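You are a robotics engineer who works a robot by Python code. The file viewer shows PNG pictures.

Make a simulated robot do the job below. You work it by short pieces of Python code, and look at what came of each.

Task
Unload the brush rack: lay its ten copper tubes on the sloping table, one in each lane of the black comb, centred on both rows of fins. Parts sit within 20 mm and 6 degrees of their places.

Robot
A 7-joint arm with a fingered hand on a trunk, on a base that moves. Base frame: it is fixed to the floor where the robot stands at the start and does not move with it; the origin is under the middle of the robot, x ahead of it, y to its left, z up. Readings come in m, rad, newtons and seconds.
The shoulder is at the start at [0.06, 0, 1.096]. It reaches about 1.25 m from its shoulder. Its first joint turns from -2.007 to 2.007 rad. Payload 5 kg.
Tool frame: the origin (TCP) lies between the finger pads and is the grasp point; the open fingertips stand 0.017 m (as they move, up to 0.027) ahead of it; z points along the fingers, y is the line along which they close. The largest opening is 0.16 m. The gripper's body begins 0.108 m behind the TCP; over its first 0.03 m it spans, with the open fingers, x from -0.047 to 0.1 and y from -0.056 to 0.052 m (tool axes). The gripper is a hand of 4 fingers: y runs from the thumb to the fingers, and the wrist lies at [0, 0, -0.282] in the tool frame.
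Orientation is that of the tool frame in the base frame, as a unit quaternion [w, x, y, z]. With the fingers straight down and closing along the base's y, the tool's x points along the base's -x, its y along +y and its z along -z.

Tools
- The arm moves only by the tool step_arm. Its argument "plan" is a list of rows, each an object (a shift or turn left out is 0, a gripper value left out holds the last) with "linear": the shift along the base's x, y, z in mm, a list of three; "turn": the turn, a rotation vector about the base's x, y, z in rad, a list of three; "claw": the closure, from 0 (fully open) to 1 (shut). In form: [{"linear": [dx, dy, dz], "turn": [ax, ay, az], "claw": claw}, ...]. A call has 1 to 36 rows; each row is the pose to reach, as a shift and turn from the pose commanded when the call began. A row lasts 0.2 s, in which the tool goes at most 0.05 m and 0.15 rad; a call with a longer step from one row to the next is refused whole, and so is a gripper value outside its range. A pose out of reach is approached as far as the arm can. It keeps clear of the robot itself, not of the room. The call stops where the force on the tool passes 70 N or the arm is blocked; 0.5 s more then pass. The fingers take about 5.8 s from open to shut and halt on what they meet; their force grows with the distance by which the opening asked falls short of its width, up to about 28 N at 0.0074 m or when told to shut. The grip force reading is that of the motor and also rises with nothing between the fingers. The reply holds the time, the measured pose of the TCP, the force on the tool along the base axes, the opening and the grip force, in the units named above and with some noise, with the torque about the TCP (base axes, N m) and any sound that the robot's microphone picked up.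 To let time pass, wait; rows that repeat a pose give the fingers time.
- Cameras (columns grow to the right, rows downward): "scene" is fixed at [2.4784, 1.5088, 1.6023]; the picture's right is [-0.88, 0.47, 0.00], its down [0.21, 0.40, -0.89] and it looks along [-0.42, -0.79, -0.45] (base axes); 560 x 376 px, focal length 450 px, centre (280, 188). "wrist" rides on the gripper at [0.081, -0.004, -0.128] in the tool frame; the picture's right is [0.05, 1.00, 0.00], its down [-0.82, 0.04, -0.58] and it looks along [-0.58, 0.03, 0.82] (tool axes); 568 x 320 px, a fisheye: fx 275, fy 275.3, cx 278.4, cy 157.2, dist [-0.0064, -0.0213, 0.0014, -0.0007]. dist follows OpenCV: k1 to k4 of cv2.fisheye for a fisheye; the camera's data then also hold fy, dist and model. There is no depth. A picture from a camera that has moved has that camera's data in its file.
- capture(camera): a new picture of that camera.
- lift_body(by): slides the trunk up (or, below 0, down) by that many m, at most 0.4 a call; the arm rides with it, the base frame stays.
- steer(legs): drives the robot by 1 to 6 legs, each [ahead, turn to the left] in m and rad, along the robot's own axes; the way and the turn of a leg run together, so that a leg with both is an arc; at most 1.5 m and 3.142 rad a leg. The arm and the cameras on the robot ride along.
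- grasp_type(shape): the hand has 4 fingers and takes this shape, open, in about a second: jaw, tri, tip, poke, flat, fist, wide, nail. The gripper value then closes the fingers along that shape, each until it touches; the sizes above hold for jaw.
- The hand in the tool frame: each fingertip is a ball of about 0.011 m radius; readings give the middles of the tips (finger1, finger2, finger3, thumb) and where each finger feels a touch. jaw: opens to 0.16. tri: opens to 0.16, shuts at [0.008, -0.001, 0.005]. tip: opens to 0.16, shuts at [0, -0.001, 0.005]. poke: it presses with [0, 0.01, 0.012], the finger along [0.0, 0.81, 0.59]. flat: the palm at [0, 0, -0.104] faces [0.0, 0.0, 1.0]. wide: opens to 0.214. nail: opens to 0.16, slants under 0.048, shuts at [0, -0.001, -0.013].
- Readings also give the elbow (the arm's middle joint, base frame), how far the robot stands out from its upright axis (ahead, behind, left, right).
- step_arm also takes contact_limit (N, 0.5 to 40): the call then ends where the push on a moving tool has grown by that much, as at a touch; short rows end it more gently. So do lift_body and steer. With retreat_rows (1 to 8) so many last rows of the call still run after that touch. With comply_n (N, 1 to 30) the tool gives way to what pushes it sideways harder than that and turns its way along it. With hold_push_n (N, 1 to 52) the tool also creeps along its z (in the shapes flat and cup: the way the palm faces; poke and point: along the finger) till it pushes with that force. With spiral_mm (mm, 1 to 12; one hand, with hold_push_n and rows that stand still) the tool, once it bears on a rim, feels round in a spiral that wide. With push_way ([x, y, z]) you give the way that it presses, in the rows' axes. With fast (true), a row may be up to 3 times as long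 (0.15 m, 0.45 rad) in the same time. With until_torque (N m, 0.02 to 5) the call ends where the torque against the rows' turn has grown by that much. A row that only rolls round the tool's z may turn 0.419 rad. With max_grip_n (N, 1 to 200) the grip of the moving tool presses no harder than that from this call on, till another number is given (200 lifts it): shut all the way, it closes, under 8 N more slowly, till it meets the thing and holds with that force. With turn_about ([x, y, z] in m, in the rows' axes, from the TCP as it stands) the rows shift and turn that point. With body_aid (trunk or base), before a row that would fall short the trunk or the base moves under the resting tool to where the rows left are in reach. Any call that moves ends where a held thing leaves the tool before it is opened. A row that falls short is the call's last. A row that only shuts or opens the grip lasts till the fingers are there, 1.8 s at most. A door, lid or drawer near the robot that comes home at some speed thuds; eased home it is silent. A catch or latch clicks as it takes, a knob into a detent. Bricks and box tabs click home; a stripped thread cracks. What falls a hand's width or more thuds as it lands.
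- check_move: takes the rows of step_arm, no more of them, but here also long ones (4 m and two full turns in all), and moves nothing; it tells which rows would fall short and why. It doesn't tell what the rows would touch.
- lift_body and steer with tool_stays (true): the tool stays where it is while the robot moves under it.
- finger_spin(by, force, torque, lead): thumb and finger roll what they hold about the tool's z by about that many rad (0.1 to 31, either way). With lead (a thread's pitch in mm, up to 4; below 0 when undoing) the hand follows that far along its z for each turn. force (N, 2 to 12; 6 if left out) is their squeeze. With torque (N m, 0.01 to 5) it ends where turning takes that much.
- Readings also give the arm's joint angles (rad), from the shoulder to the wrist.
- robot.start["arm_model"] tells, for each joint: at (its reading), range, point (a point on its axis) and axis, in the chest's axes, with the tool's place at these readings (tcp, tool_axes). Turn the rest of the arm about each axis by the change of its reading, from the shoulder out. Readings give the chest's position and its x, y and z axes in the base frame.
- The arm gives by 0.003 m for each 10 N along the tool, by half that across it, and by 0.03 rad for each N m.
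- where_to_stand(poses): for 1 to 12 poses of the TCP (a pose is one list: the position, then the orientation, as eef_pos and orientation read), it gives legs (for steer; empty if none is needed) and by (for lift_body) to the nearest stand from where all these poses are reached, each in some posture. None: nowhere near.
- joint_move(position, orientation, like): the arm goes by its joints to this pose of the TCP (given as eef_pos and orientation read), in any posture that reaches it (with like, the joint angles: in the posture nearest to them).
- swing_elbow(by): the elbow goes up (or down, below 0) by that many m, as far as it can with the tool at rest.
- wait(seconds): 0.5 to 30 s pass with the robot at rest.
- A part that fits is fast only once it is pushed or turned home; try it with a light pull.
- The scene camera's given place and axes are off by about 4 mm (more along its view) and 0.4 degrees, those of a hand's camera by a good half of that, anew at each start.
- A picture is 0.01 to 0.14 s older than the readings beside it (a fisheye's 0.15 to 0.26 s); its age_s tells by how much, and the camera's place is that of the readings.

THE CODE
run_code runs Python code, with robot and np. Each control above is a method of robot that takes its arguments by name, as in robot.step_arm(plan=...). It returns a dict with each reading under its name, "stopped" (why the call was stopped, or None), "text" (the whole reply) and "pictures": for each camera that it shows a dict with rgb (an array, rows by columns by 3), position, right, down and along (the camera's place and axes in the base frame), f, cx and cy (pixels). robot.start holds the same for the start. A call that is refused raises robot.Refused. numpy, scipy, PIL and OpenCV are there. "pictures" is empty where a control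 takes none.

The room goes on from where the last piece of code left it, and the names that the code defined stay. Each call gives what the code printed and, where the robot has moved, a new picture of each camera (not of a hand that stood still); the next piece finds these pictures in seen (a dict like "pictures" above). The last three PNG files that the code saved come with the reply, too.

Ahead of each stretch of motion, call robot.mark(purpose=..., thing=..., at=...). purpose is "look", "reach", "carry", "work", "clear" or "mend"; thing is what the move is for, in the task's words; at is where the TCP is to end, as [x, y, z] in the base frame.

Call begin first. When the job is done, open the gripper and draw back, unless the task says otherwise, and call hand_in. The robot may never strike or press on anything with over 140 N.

Request:
begin()

```text
The code runs in /workdir/runs/start0.
time_s: 0.0
eef_pos: [0.6002, -0.219, 0.7568]
orientation: [0.0, 0.0, 1.0, -0.001]
force: [0.0, 0.0, -0.2]
ft_torque: [0.01, -0.01, 0.03]
finger_gap: 0.1601
grip_force: 0.0
shape: jaw
fingertips: [[0.0302, 0.0892, 0.0076], [0.0001, 0.0904, 0.0071], [-0.0298, 0.0905, 0.0083], [-0.0001, -0.0917, 0.0037]]
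joint angles: [0.635, 0.744, 0.309, 2.018, -0.49, 0.452, -1.529]
elbow: [0.3644, -0.2091, 1.4344]
trunk travel left (down, up): [-0.451, 0.539]
robot x, y, heading: [0.0003, -0.0012, 0.001]
stands out: [0.655, 0.31, 0.35, 0.35]
chest position: [0.0005, 0.0004, 1.0965]
chest axes: [[1.0, 0.0, -0.0001], [0.0, 1.0, 0.0001], [0.0001, -0.0001, 1.0]]
at 0 s; pictures: scene, wrist
```

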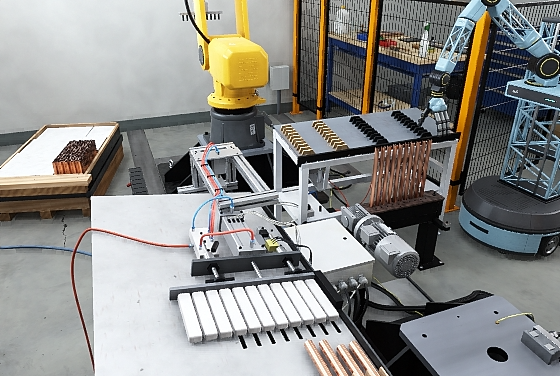

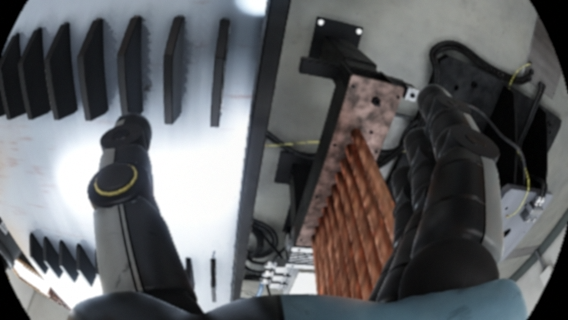

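```python
from PIL import Image
import cv2
print(robot.start.keys())
S=robot.start['pictures']
for k,v in S.items():
    print(k,{a:(b if a!='rgb' else b.shape) for a,b in v.items()})
print(robot.start['arm_model'])
im=Image.fromarray(S['scene']['rgb'])
im.crop((260,70,500,290)).resize((1440,1320),Image.LANCZOS).save('s_crop.png')
Image.fromarray(S['wrist']['rgb']).resize((1704,960),Image.LANCZOS).save('w.png')
```

```text
dict_keys(['stopped', 'text', 'time_s', 'eef_pos', 'orientation', 'force', 'ft_torque', 'finger_gap', 'grip_force', 'shape', 'fingertips', 'joint angles', 'elbow', 'trunk travel left (down, up)', 'robot x, y, heading', 'stands out', 'chest position', 'chest axes', 'pictures', 'arm_model'])
scene {'position': array([2.4784, 1.5088, 1.6023]), 'right': array([-0.8811,  0.4729,  0.    ]), 'down': array([ 0.2143,  0.3994, -0.8914]), 'along': array([-0.4215, -0.7854, -0.4533]), 'f': 449.8, 'cx': 280.0, 'cy': 188.0, 'age_s': 0.09, 'rgb': (376, 560, 3)}
wrist {'position': array([ 0.519 , -0.2218,  0.8832]), 'right': array([-0.0505,  0.9988, -0.0011]), 'down': array([0.8154, 0.0419, 0.5774]), 'along': array([ 0.5767,  0.0283, -0.8165]), 'f': 275.0, 'cx': 278.4, 'cy': 157.2, 'fy': 275.3, 'dist': array([-0.0064, -0.0213,  0.0014, -0.0007]), 'model': 'fisheye', 'age_s': 0.194, 'rgb': (320, 568, 3)}
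{'at': [0.636, 0.74351, 0.3084, 2.01778, -0.49044, 0.45152, -1.52856], 'range': [[-1.95477, 1.95477], [-0.31416, 2.70526], [-2.56563, 2.56563], [0.03491, 2.56563], [-2.86234, 2.86234], [-2.00713, 2.00713], [-3.00197, 3.00197]], 'point': [[0.0599, 0.0001, -0.0999], [0.0599, 0.0001, 0.0001], [0.1414, -0.0601, 0.1103], [0.3639, -0.2081, 0.3397], [0.4633, -0.2242, 0.2237], [0.5999, -0.2185, -0.0583], [0.5999, -0.2185, -0.1283]], 'axis': [[0.0001, -0.0001, -1.0], [0.5939, 0.8045, 0.0], [0.5445, -0.402, 0.7361], [0.3861, 0.8993, 0.2055], [0.436, 0.0184, -0.8997], [-0.0422, 0.9991, -0.0001], [0.0001, -0.0001, -1.0]], 'slides': [False, False, False, False, False, False, False], 'tcp': [0.6, -0.2185, -0.34], 'tool_axes': [[-1.0, 0.0, -0.0001], [0.0, 1.0, -0.0001], [0.0001, -0.0001, -1.0]]}
at 0 s; pictures: s_crop.png, w.png
```

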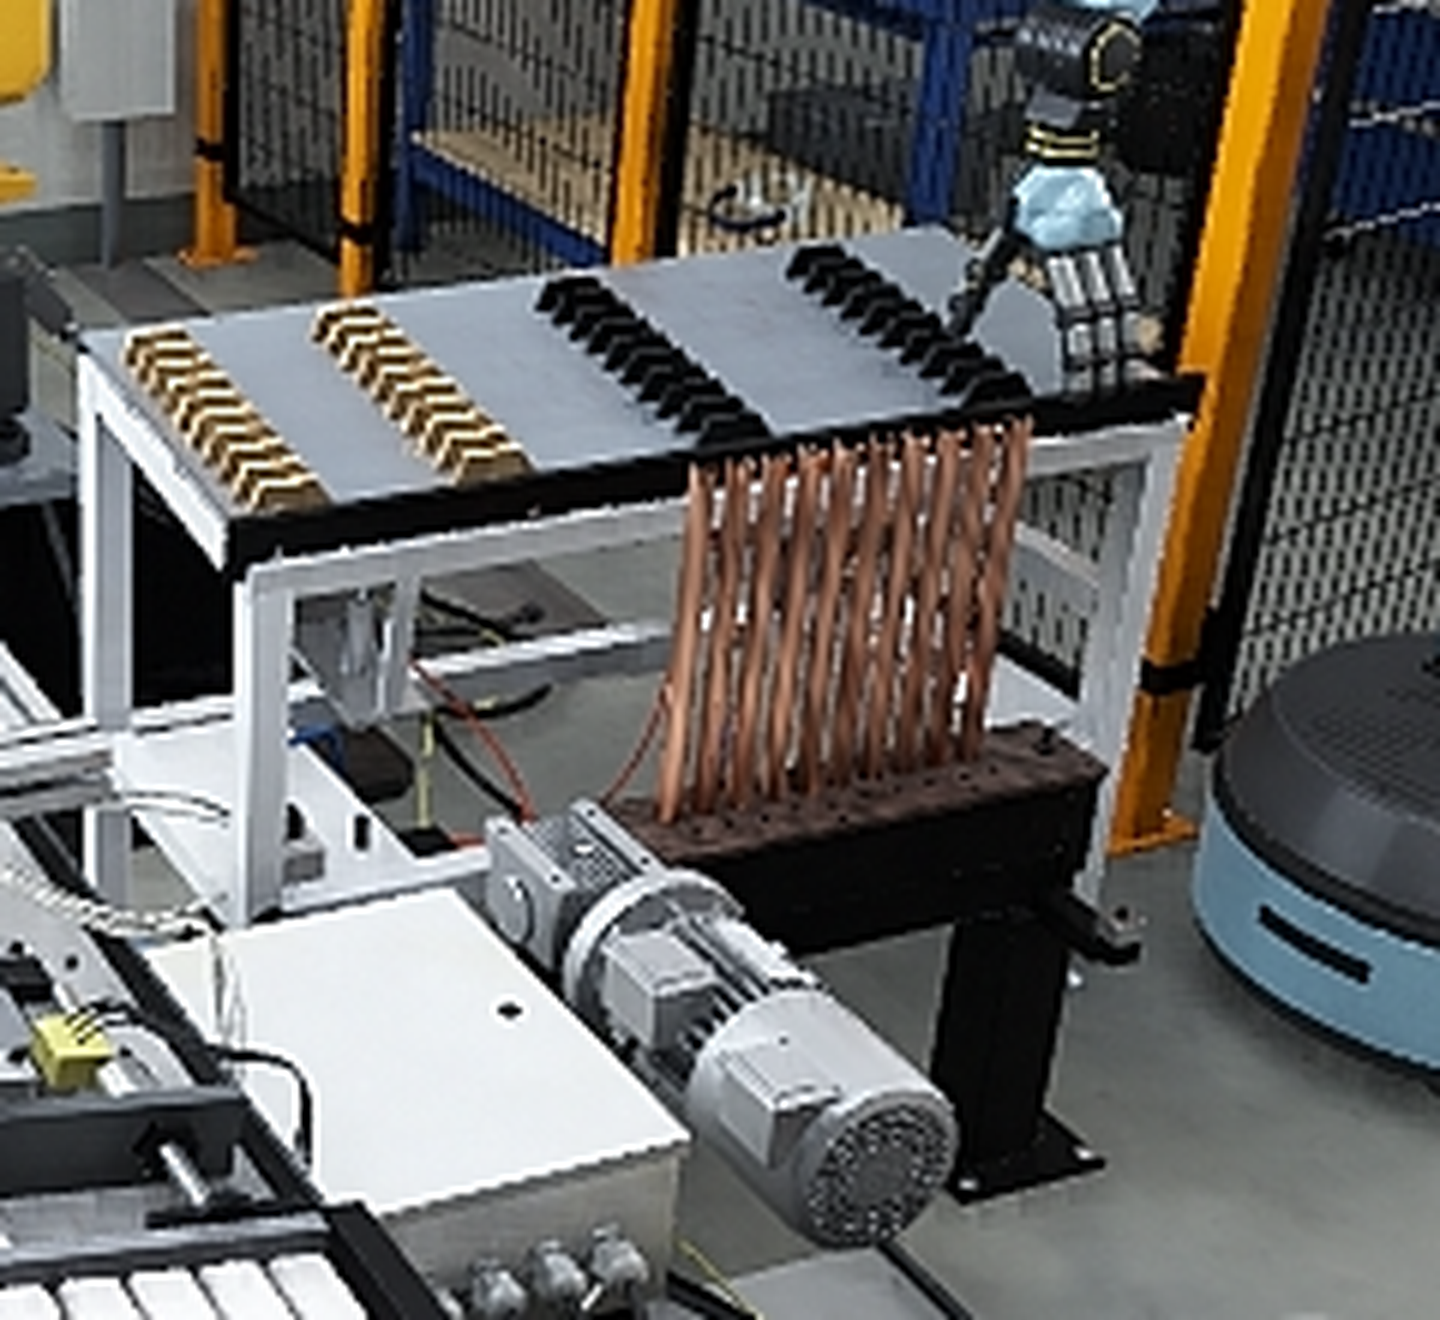

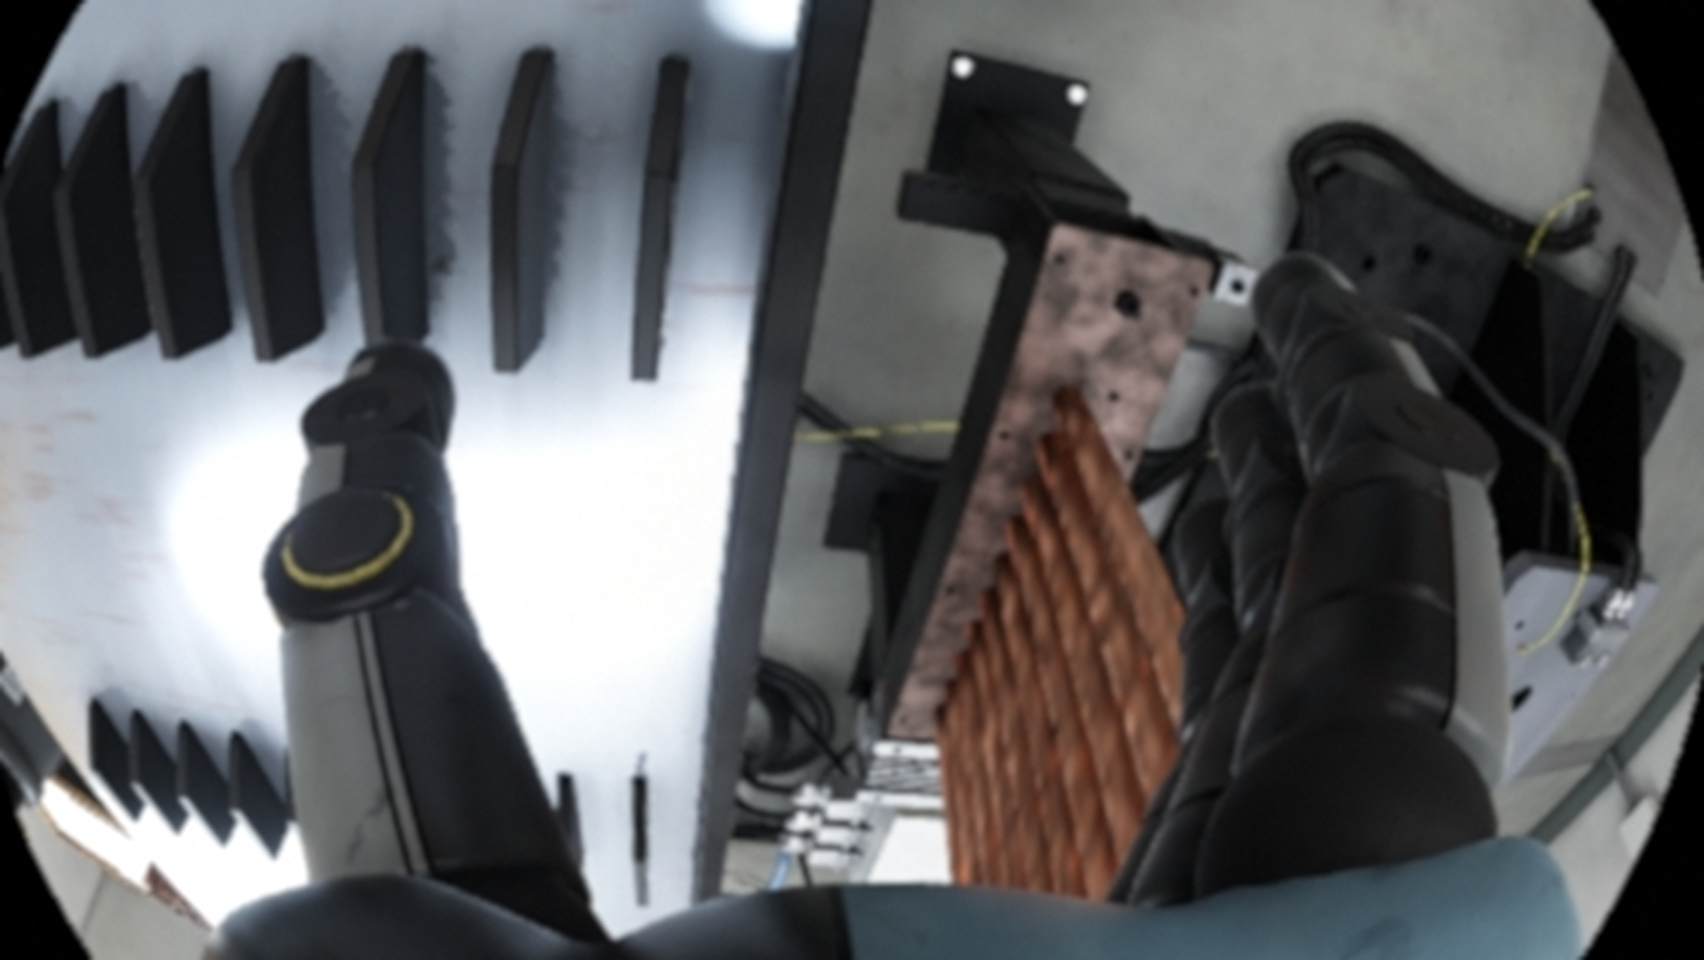

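```python
def avg(cam,n=12):
    acc=None
    for i in range(n):
        r=robot.capture(camera=cam); p=r['pictures'][cam]
        acc=p['rgb'].astype(float) if acc is None else acc+p['rgb']
    q=dict(p); q['rgb']=(acc/n).clip(0,255).astype(np.uint8); q['rgbf']=acc/n
    return q
def ray(c,u,v):
    if c.get('model')=='fisheye':
        x=(u-c['cx'])/c['f']; y=(v-c['cy'])/c['fy']; td=np.hypot(x,y); k=c['dist']; t=td
        for i in range(20):
            f=t*(1+k[0]*t**2+k[1]*t**4+k[2]*t**6+k[3]*t**8)-td
            df=1+3*k[0]*t**2+5*k[1]*t**4+7*k[2]*t**6+9*k[3]*t**8
            t-=f/df
        d=np.array([x/max(td,1e-9)*np.sin(t),y/max(td,1e-9)*np.sin(t),np.cos(t)])
    else:
        d=np.array([(u-c['cx'])/c['f'],(v-c['cy'])/c['f'],1.]); d/=np.linalg.norm(d)
    return d[0]*np.array(c['right'])+d[1]*np.array(c['down'])+d[2]*np.array(c['along'])
def proj(c,P):
    P=np.atleast_2d(np.array(P,float))-c['position']
    x=P@c['right'];y=P@c['down'];z=P@c['along']
    if c.get('model')=='fisheye':
        r=np.hypot(x,y); t=np.arctan2(r,z);k=c['dist']
        td=t*(1+k[0]*t**2+k[1]*t**4+k[2]*t**6+k[3]*t**8)
        o=np.stack([c['cx']+c['f']*td*x/np.maximum(r,1e-9),c['cy']+c['fy']*td*y/np.maximum(r,1e-9)],1)
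    else:
        o=np.stack([c['cx']+c['f']*x/z,c['cy']+c['f']*y/z],1)
    return o
def tri(obs):
    A=np.zeros((3,3));b=np.zeros(3)
    for c,u,v in obs:
        d=ray(c,u,v);M=np.eye(3)-np.outer(d,d);A+=M;b+=M@c['position']
    P=np.linalg.solve(A,b)
    return P,[np.round(proj(c,P)[0]-[u,v],1) for c,u,v in obs]
def onplane(c,u,v,n,d):
    r=ray(c,u,v);n=np.array(n,float);t=(d-n@c['position'])/(n@r);return c['position']+t*r
from PIL import ImageDraw
def crop(c,box,s,name,pts=None,gamma=1.0,grid=10,lines=None):
    a=c.get('rgbf',c['rgb']).astype(float)
    a=(255*(a/255)**gamma).astype(np.uint8)
    im=Image.fromarray(a).crop(box).resize(((box[2]-box[0])*s,(box[3]-box[1])*s),Image.BICUBIC)
    d=ImageDraw.Draw(im)
    f=lambda u,v:((u+0.5-box[0])*s,(v+0.5-box[1])*s)
    if grid:
        for u in range((box[0]//grid+1)*grid,box[2],grid):
            x,_=f(u,0); d.line([x,0,x,8],fill=(0,255,0)); d.text((x+2,8),str(u),fill=(0,255,0))
        for v in range((box[1]//grid+1)*grid,box[3],grid):
            _,y=f(0,v); d.line([0,y,8,y],fill=(0,255,0)); d.text((10,y-5),str(v),fill=(0,255,0))
    if pts is not None:
        for u,v in proj(c,pts):
            x,y=f(u,v); d.ellipse([x-3,y-3,x+3,y+3],outline=(0,255,255))
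    if lines is not None:
        for A,B in lines:
            q=proj(c,np.linspace(A,B,20)); d.line([f(u,v) for u,v in q],fill=(0,255,0))
    im.save(name)
np.set_printoptions(precision=4,suppress=True,linewidth=160)
S0=avg('scene',16); W0=avg('wrist',12)
crop(S0,(330,100,470,220),10,'a.png',gamma=0.7)
crop(W0,(0,0,284,160),6,'b.png',gamma=0.7)
crop(W0,(250,60,450,320),5,'c.png',gamma=0.8)
```

```text
at 0 s; pictures: a.png, b.png, c.png
```

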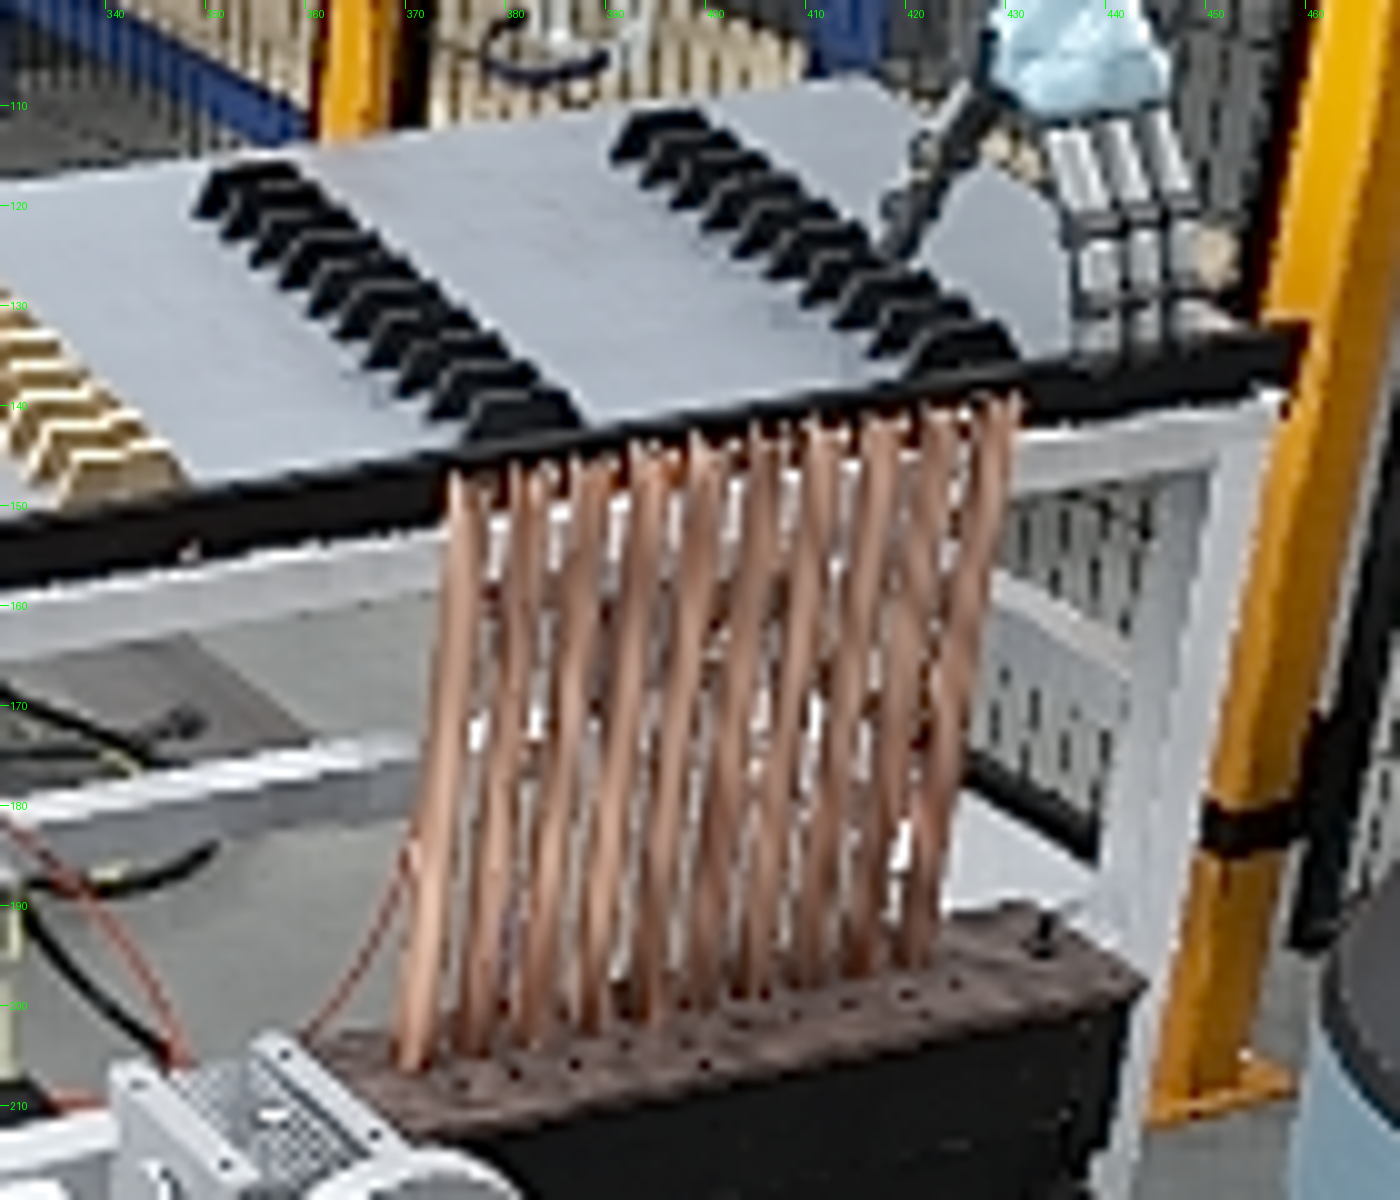

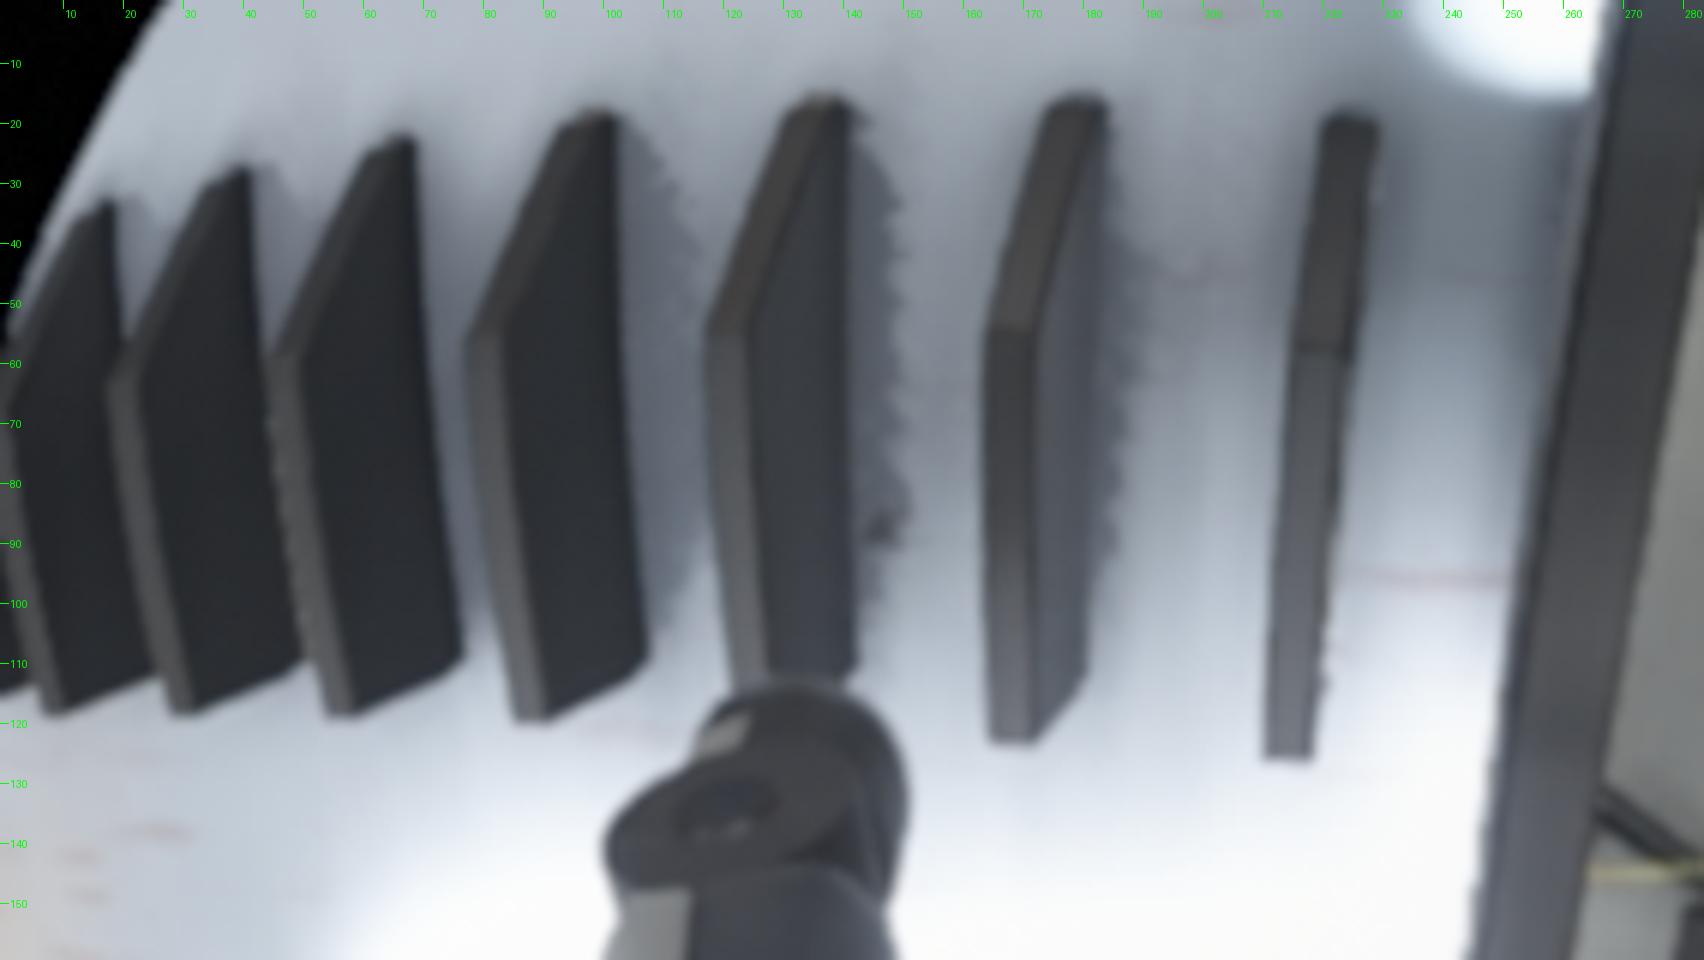

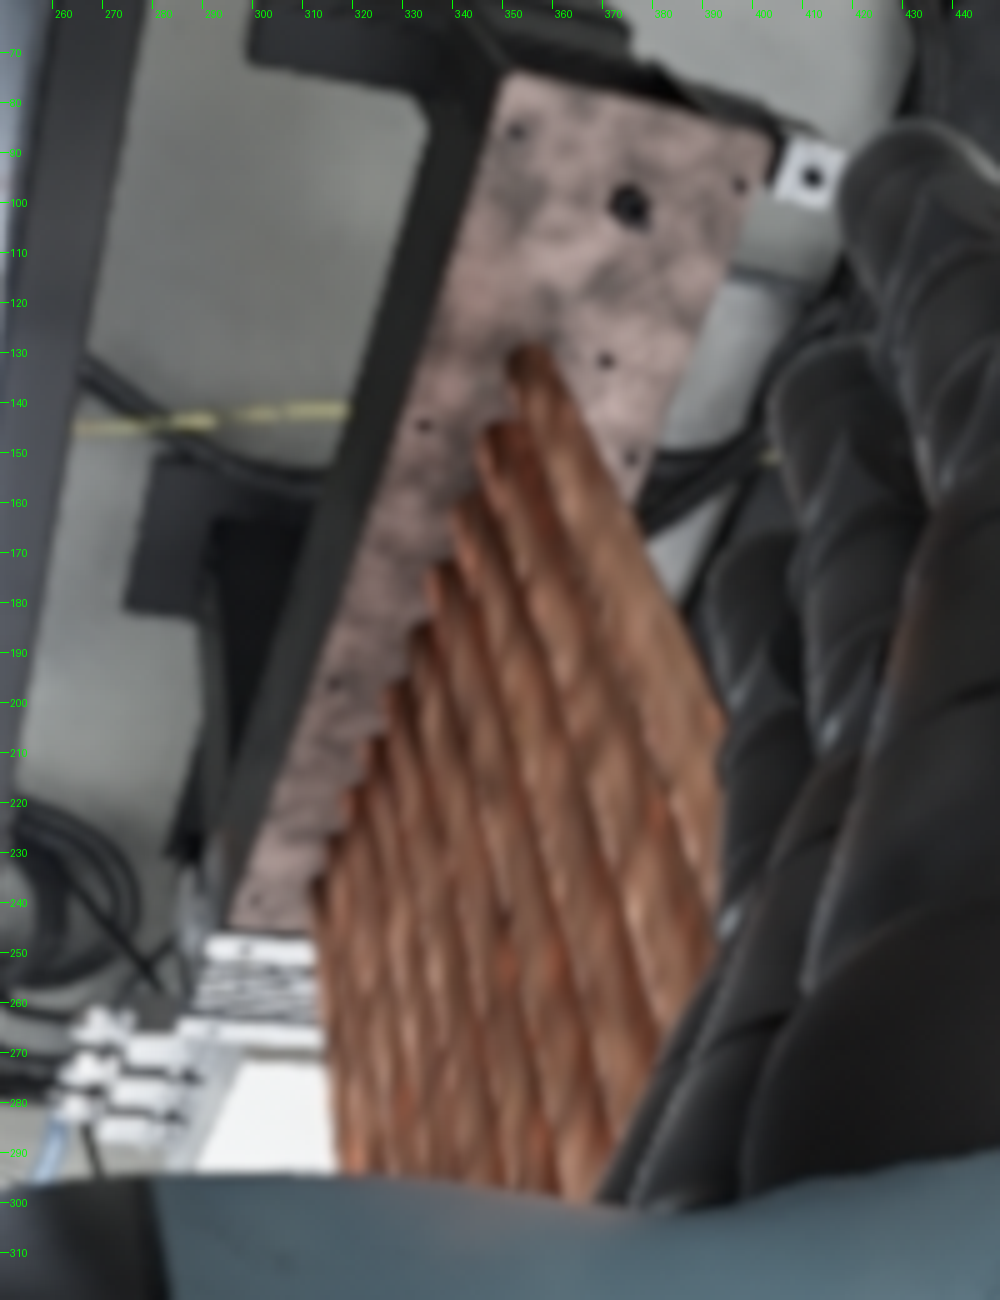

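```python
for n,w,s in [('plate c1',(351,73.5),(432.5,189.5)),('plate c2',(405,86),(444,197.5)),('bolt',(374.5,99.5),(434,194.5)),('hole',(370.7,131.5),(425,198)),('t1',(355,132),(421,195.5)),('t10',(314,237),(370.5,205.7)),
 ('fin0 topfar',(214,126),(423.5,132.7)),('fin0 topnear',(220,58),(429,131.7)),('fin0 far row near',(213,258),(387.5,141.5))]:
    print(n,*tri([(W0,*w),(S0,*s)]))
from scipy.spatial.transform import Rotation as Ro
def Rq(q): return Ro.from_quat([q[1],q[2],q[3],q[0]]).as_matrix()
def qR(R):
    q=Ro.from_matrix(R).as_quat(); return [q[3],q[0],q[1],q[2]]
st=robot.start
tips=np.array(st['eef_pos'])+np.array(st['fingertips'])@Rq(st['orientation']).T
crop(S0,(400,90,470,150),18,'a.png',pts=tips,gamma=0.7)
crop(W0,(0,160,284,320),6,'b.png',gamma=1)
crop(S0,(265,100,470,180),8,'c.png',gamma=0.6)
```

```text
plate c1 [ 0.6478 -0.0865  0.4386] [array([ 3.1, -1.9]), array([-1.2, -0.1])]
plate c2 [0.6611 0.018  0.4388] [array([ 1. , -0.5]), array([-0.4,  0. ])]
bolt [ 0.6905 -0.0343  0.4414] [array([ 3.3, -2. ]), array([-1.4, -0.1])]
hole [ 0.7594 -0.0283  0.4398] [array([ 2. , -1.3]), array([-0.9, -0.1])]
t1 [ 0.7608 -0.0596  0.4416] [array([ 2.7, -1.7]), array([-1.1, -0.2])]
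t10 [ 1.075  -0.0994  0.4413] [array([ 1.1, -0.9]), array([-0.6, -0.4])]
fin0 topfar [ 0.6052 -0.2559  0.7206] [array([ 7.7, -6. ]), array([-1. , -0.6])]
fin0 topnear [ 0.5611 -0.2533  0.7173] [array([ 4.1, -2.9]), array([-0.5, -0.2])]
fin0 far row near [ 0.824  -0.2935  0.6877] [array([-1.3,  1.3]), array([0.2, 0.4])]
at 0 s; pictures: a.png, b.png, c.png
```

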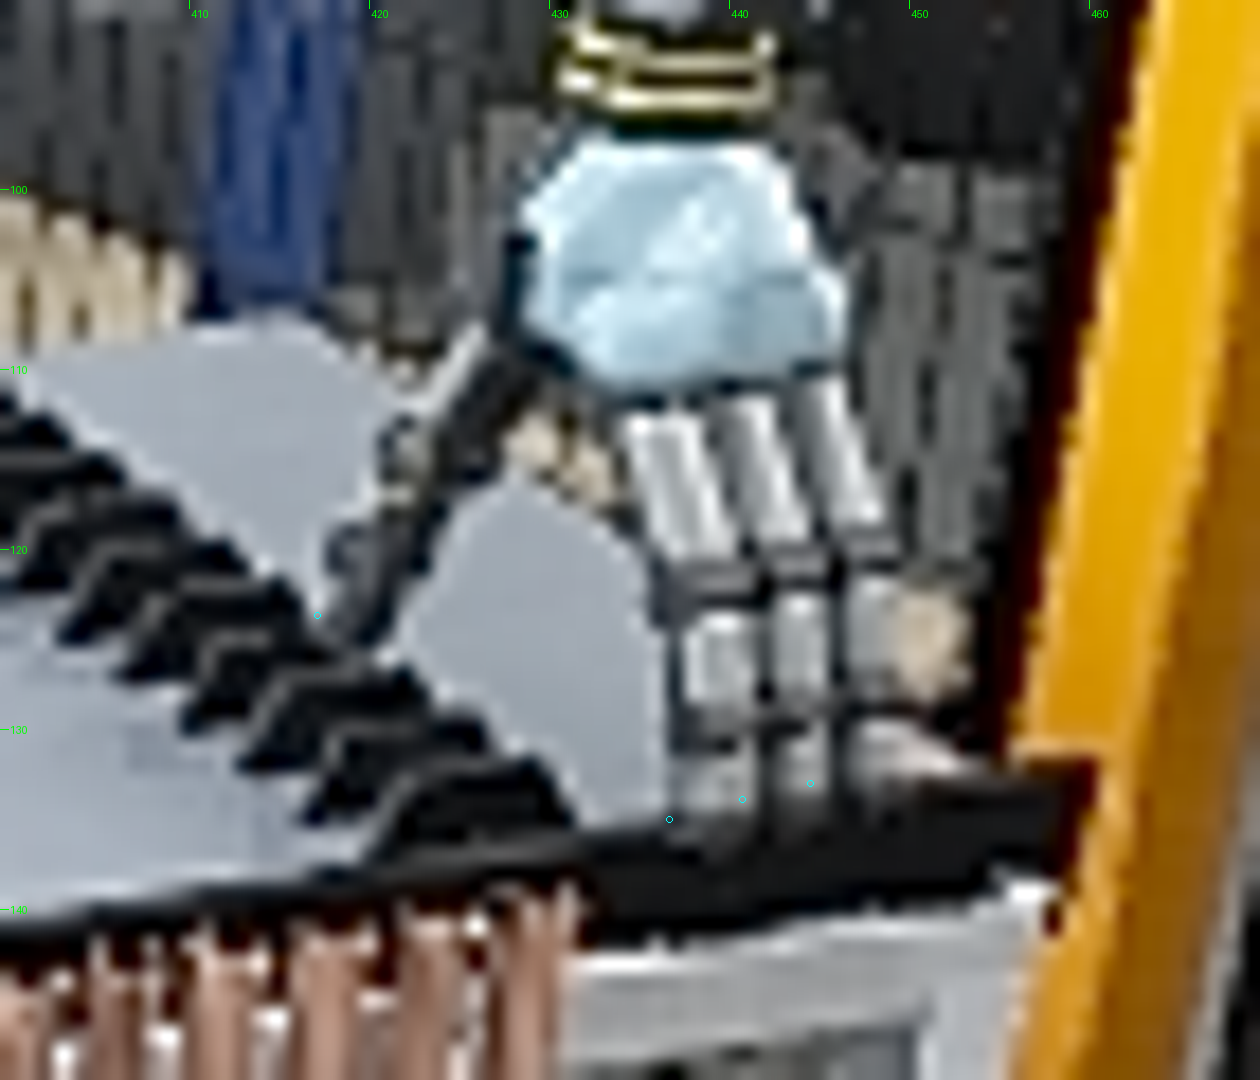

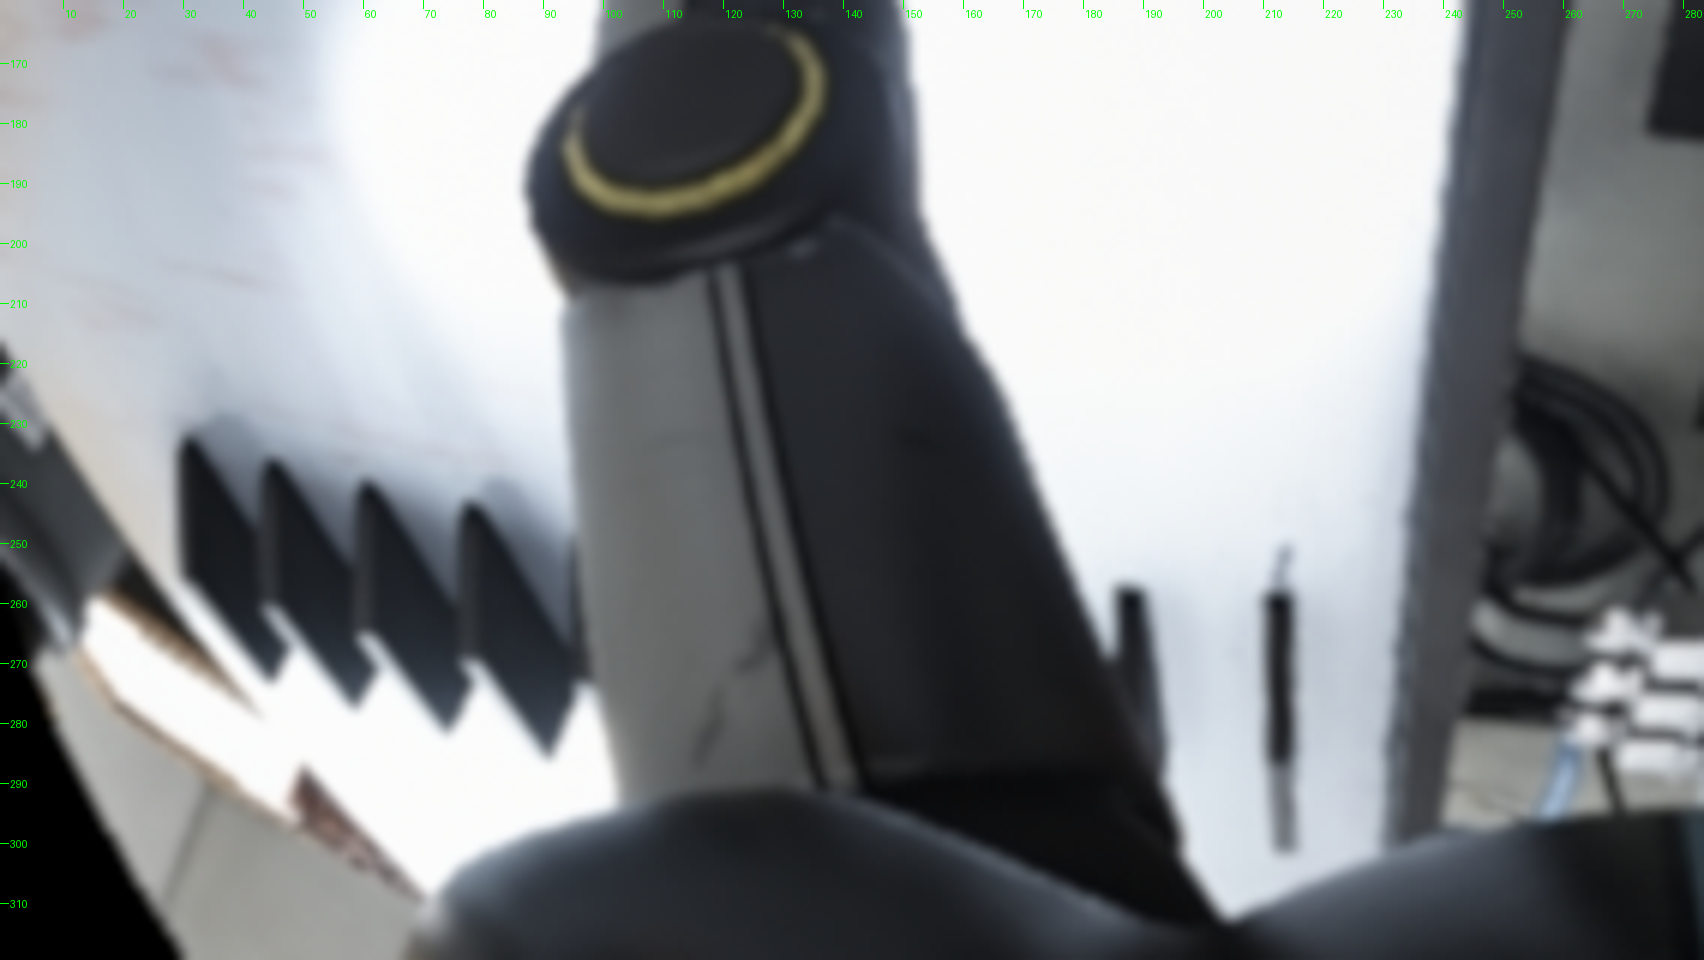

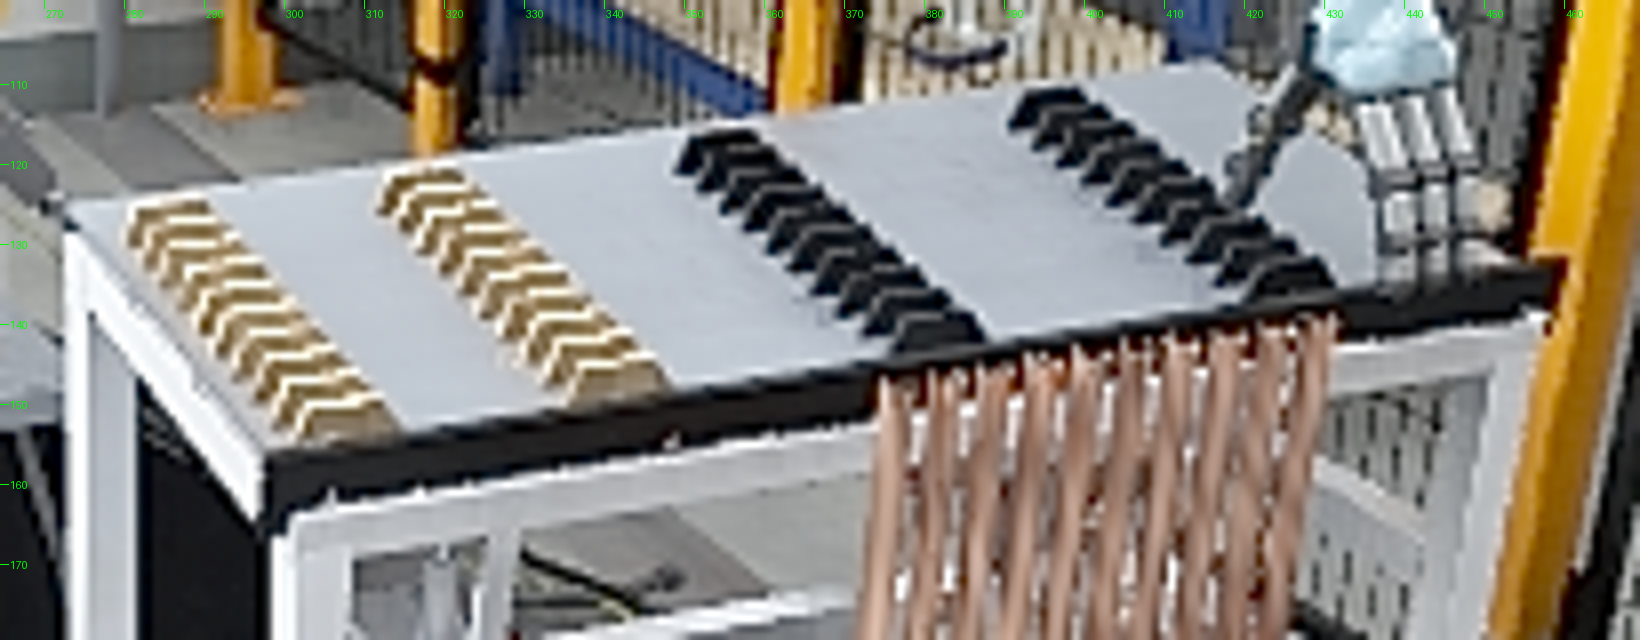

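```python
from scipy.optimize import least_squares
def tframe(yaw,sl):
    ex=np.array([np.cos(yaw),np.sin(yaw),0]); h=np.array([np.sin(yaw),-np.cos(yaw),0])
    es=h*np.cos(sl)+np.array([0,0,np.sin(sl)]); en=np.cross(es,ex)
    return ex,es,en
# params: O(3) (mid between rows, fin0 centre, on surface), yaw, slope, pitch, rowsp, H, Lb, Lt, th
def finpt(p,row,i,end,top,side):
    ex,es,en=tframe(p[3],p[4])
    return p[:3]+ex*(row*p[6]/2+end*(p[9] if top else p[8])/2)+es*(i*p[5]+side*p[10]/2)+en*(p[7] if top else 0)
obsW0=[]
for i,uv in {0:(214.2,126.3),1:(168,123.5),3:(88,120.3),4:(56.5,119.3),5:(30,119),6:(8,119)}.items(): obsW0.append(((-1,i,1,1,0),uv))
for i,uv in enumerate([(219.8,58),(167.7,54.5),(120.7,53.5),(80.3,55),(46.7,58),(20,61.5)]): obsW0.append(((-1,i,-1,1,0),uv))
for i,uv in enumerate([(228.5,18.5),(183.5,15),(140.5,15),(102,17.5),(68.5,21.5),(41,26.5),(18.5,32)]): obsW0.append(((-1,i,-1,0,-1),uv))
for i,uv in {1:(181,112),2:(142.5,110),3:(108,109.5),4:(77,109)}.items(): obsW0.append(((-1,i,1,0,-1),uv))
obsW0+= [((-1,0,1,1,-1),(218.5,126.5)),((-1,0,1,1,1),(210,126)),((-1,1,1,1,-1),(172,123.7)),((-1,1,1,1,1),(164,123.3))]
for i,uv in {0:(212.7,258.3),1:(187.7,257),6:(78,243),7:(60.5,239.5),8:(45,235.8),9:(31,232)}.items(): obsW0.append(((1,i,-1,0,0),uv))
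for i,uv in {0:(213.7,301.5),6:(74,281.5),7:(58.5,277.5),8:(44.5,273.3),5:(91,286)}.items(): pass
obsW0.append(((1,0,1,1,0),(213.7,301.5)))
obsS=[((1,9,1,0,-1),(348.5,121.3)),((1,5,1,0,-1),(360,131)),((1,1,1,0,-1),(372,141.5)),((-1,9,1,0,-1),(390.3,116)),((-1,1,1,0,-1),(416,135.3)),((-1,3,1,0,-1),(409.3,130)),((-1,0,-1,1,0),(429,131.7)),((-1,0,1,1,0),(422.5,133)),((1,9,-1,1,0),(358,115.5)),((-1,9,-1,1,0),(399,110.3))]
def res(x):
    p=x[:11];r=[]
    for k,uv in obsW0: r+=list(proj(W0,finpt(p,*k))[0]-uv)
    for k,uv in obsS: r+=list(2*(proj(S0,finpt(p,*k))[0]+x[11:13]-uv))
    r+=list((x[11:13]-[2.7,0.5])*2)
    return np.array(r)
f=least_squares(res,[0.72,-0.28,0.69,-0.12,0.15,0.033,0.27,0.03,0.075,0.045,0.005,2.7,0.5],loss='soft_l1')
print(f.x,np.degrees(f.x[3:5])); print(np.round(f.fun.reshape(-1,2),1).T)
TP=f.x[:11]
def finlines(p,n=10):
    L=[]
    for row in(-1,1):
        for i in range(n):
            for s in (-1,1):
                q=[finpt(p,row,i,-1,0,s),finpt(p,row,i,-1,1,s),finpt(p,row,i,1,1,s),finpt(p,row,i,1,0,s)]
                L+=[(q[j],q[(j+1)%4]) for j in range(4)]
    return L
SC=dict(S0); SC['cx']=S0['cx']+f.x[11]; SC['cy']=S0['cy']+f.x[12]
crop(W0,(0,0,284,320),4,'a.png',lines=finlines(TP))
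crop(SC,(330,100,470,160),10,'b.png',lines=finlines(TP))
for n,w,s in [('plate c1',(351,73.5),(432.5,189.5)),('plate c2',(405,86),(444,197.5)),('bolt',(374.5,99.5),(434,194.5)),('hole',(370.7,131.5),(425,198)),('t1',(355,132),(421,195.5)),('t10',(314,237),(370.5,205.7))]:
    print(n,*tri([(W0,*w),(SC,*s)]))
```

```text
[ 0.7325 -0.2824  0.6807 -0.1236  0.1357  0.0338  0.2921  0.0337  0.0911  0.0515  0.0051  2.2045 -0.5658] [-7.0826  7.7765]
[[ 0.   0.2 -0.4 -1.  -1.1 -0.6  0.1  0.3 -0.2 -0.8 -0.9 -1.1  0.8  0.1  0.1  0.1  0.5  0.4  0.2 -1.2  0.4  1.1  2.  -0.8  0.7 -0.4  0.9 -0.3 -0.1  0.3  0.5
   0.2  0.1 -0.6  0.9 -0.3 -0.8 -0.3 -1.5 -1.4  2.   0.1  3.7  3.2 -1. ]
 [-0.3 -0.4 -0.8 -0.6 -0.7 -0.7 -2.  -1.3 -0.7 -0.4 -0.2  0.2  0.7  1.4  1.2  0.8  0.7  0.5  0.4 12.2 12.2 11.1 10.6 -0.2 -0.2 -0.4 -0.4  0.  -0.1  0.  -0.1
  -0.1 -0.   0.1  0.6  1.   1.4  0.4  0.7  1.  -0.8 -1.1 -1.  -0.9 -2.1]]
plate c1 [ 0.6529 -0.0894  0.434 ] [array([ 0.4, -0.2]), array([-0.1,  0. ])]
plate c2 [0.6659 0.0153 0.4352] [array([-1.6,  1. ]), array([0.7, 0. ])]
bolt [ 0.6957 -0.0369  0.4372] [array([ 0.7, -0.4]), array([-0.3,  0. ])]
hole [ 0.7653 -0.0304  0.4356] [array([-0.2,  0.2]), array([0.1, 0.1])]
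t1 [ 0.7669 -0.0619  0.4371] [array([ 0.4, -0.2]), array([-0.2,  0. ])]
t10 [ 1.0842 -0.1007  0.4372] [array([-0. ,  0.1]), array([0. , 0.1])]
at 0 s; pictures: a.png, b.png
```

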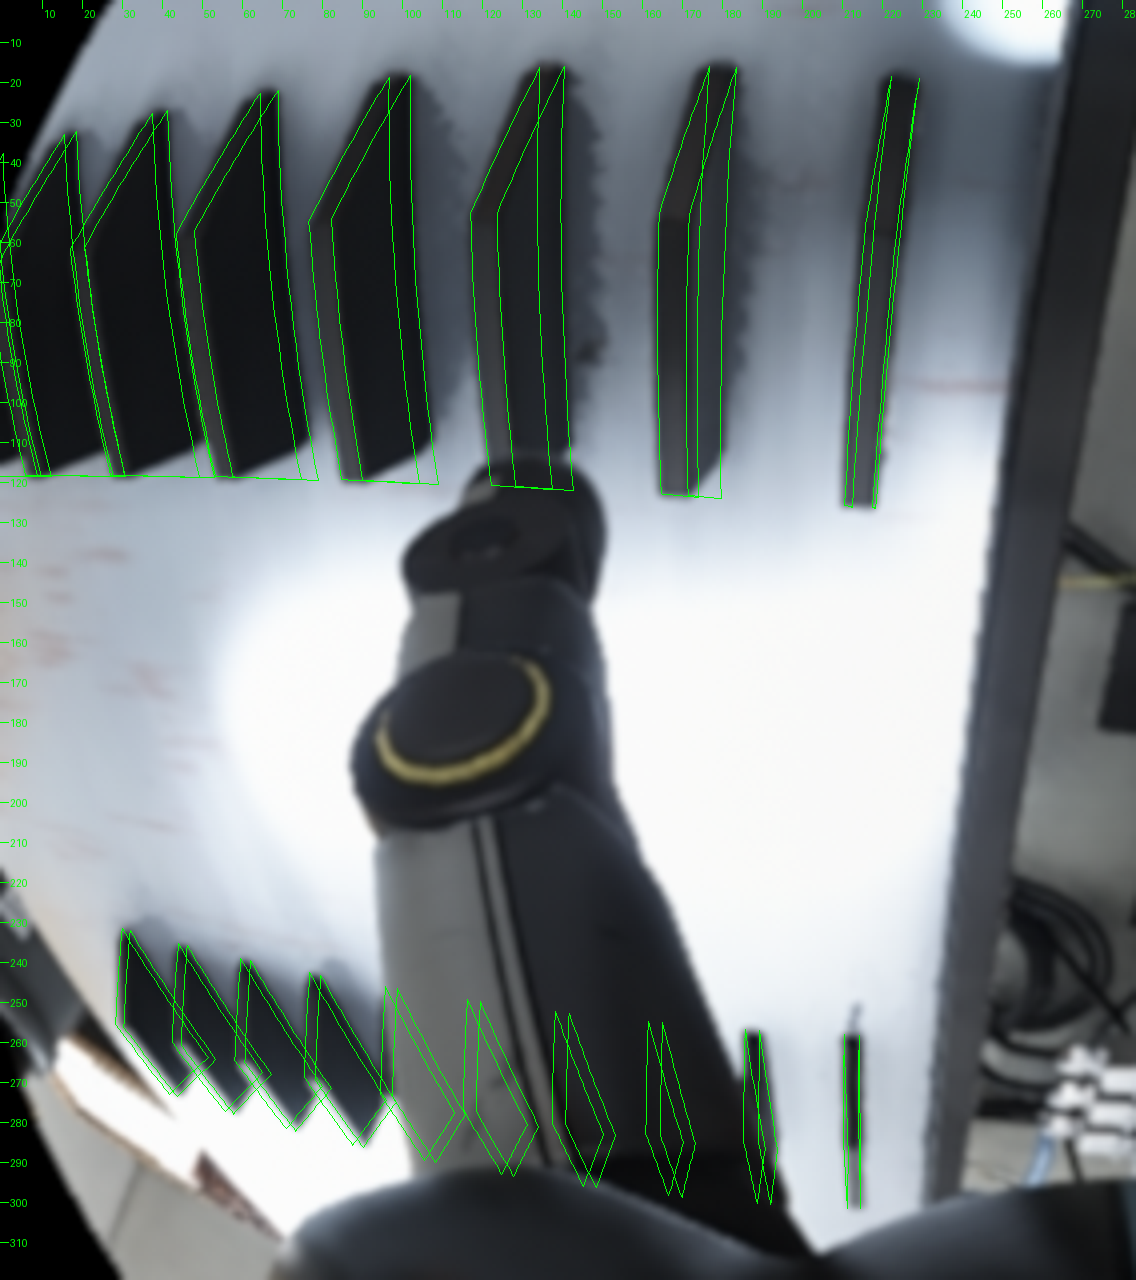

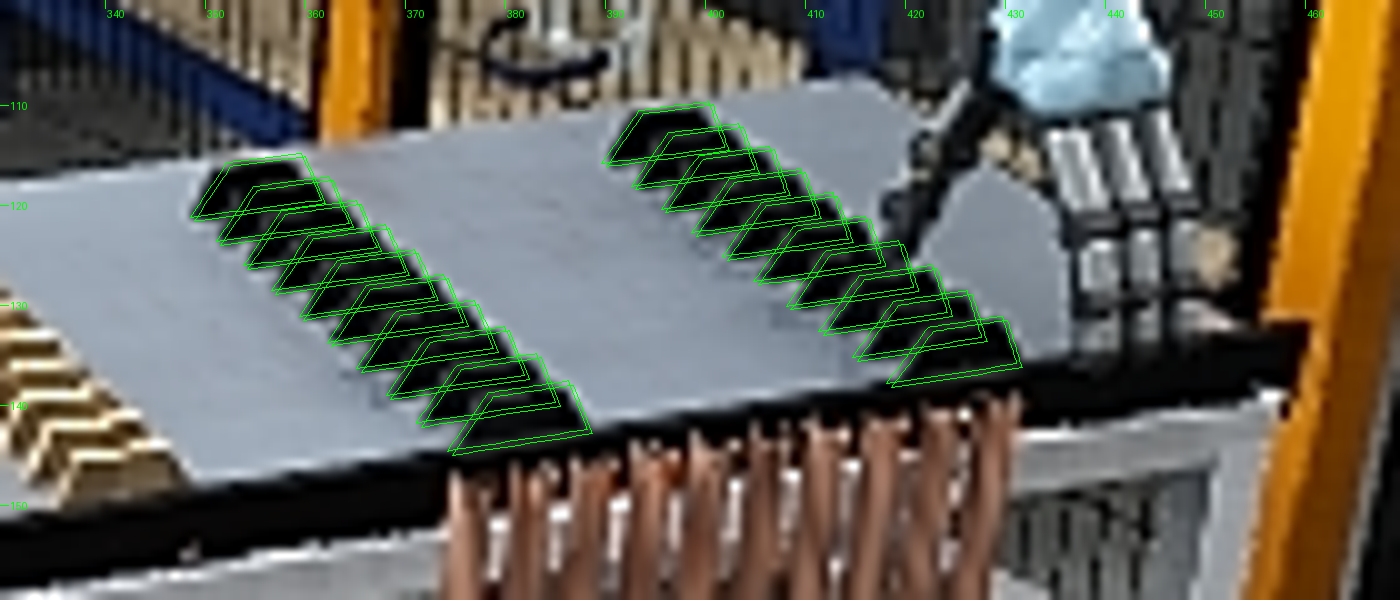

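```python
ex,es,en=tframe(TP[3],TP[4]);O=TP[:3]
def tc(P): P=np.array(P)-O; return np.array([P@ex,P@es,P@en])
for uv in [(267,5),(259,50),(251,100),(245,150),(237,210),(231,290)]:
    print('rail in',tc(onplane(W0,*uv,en,en@O)),tc(onplane(W0,*uv,en,en@O+0.02)))
for uv in [(283,30),(269,105),(263,150),(253,215),(240,290)]:
    print('rail out',tc(onplane(W0,*uv,en,en@O)),tc(onplane(W0,*uv,en,en@O+0.02)))
for uv in [(330,117.7),(370,112.7),(410,107.5)]: print('top edge',tc(onplane(SC,*uv,en,en@O)))
for uv in [(330,151),(370,145.3),(457,132)]: print('rail top in', tc(onplane(SC,*uv,es,es@O-0.025)))
nrow=np.array([np.sin(0.122),np.cos(0.122),0]);T1=np.array([0.7669,-0.0619,0.437])
for uv in [(375.7,147.5),(429.5,139.7),(370.7,205.5),(421,195.5),(373.8,160),(377.6,160)]: print('tube',onplane(SC,*uv,nrow,nrow@T1))
```

```text
rail in [-0.2056 -0.0279  0.    ] [-0.2069 -0.0258  0.02  ]
rail in [-0.1703 -0.0276  0.    ] [-0.175  -0.0255  0.02  ]
rail in [-0.1279 -0.0273 -0.    ] [-0.1368 -0.0252  0.02  ]
rail in [-0.0782 -0.0279 -0.    ] [-0.092  -0.0258  0.02  ]
rail in [ 0.0014 -0.0269 -0.    ] [-0.0202 -0.0249  0.02  ]
rail in [ 0.1977 -0.029  -0.    ] [ 0.1571 -0.0268  0.02  ]
rail out [-0.1883 -0.0428 -0.    ] [-0.1914 -0.0393  0.02  ]
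rail out [-0.1249 -0.0427 -0.    ] [-0.1341 -0.0391  0.02  ]
rail out [-0.0795 -0.0443 -0.    ] [-0.0932 -0.0405  0.02  ]
rail out [ 0.0086 -0.0453 -0.    ] [-0.0136 -0.0415  0.02  ]
rail out [ 0.1974 -0.0438  0.    ] [ 0.1567 -0.0401  0.02  ]
top edge [ 0.2807  0.3813 -0.    ]
top edge [-0.0011  0.3805 -0.    ]
top edge [-0.3037  0.3824 -0.    ]
rail top in [ 0.4813 -0.025   0.0198]
rail top in [ 0.238  -0.025   0.0172]
rail top in [-0.35   -0.025   0.0169]
tube [ 1.0886 -0.1013  0.7685]
tube [ 0.7679 -0.062   0.765 ]
tube [ 1.0833 -0.1007  0.4383]
tube [ 0.7657 -0.0618  0.4367]
tube [ 1.0923 -0.1018  0.7017]
tube [ 1.07   -0.0991  0.6982]
at 0 s; pictures: none, as the robot has not moved
```

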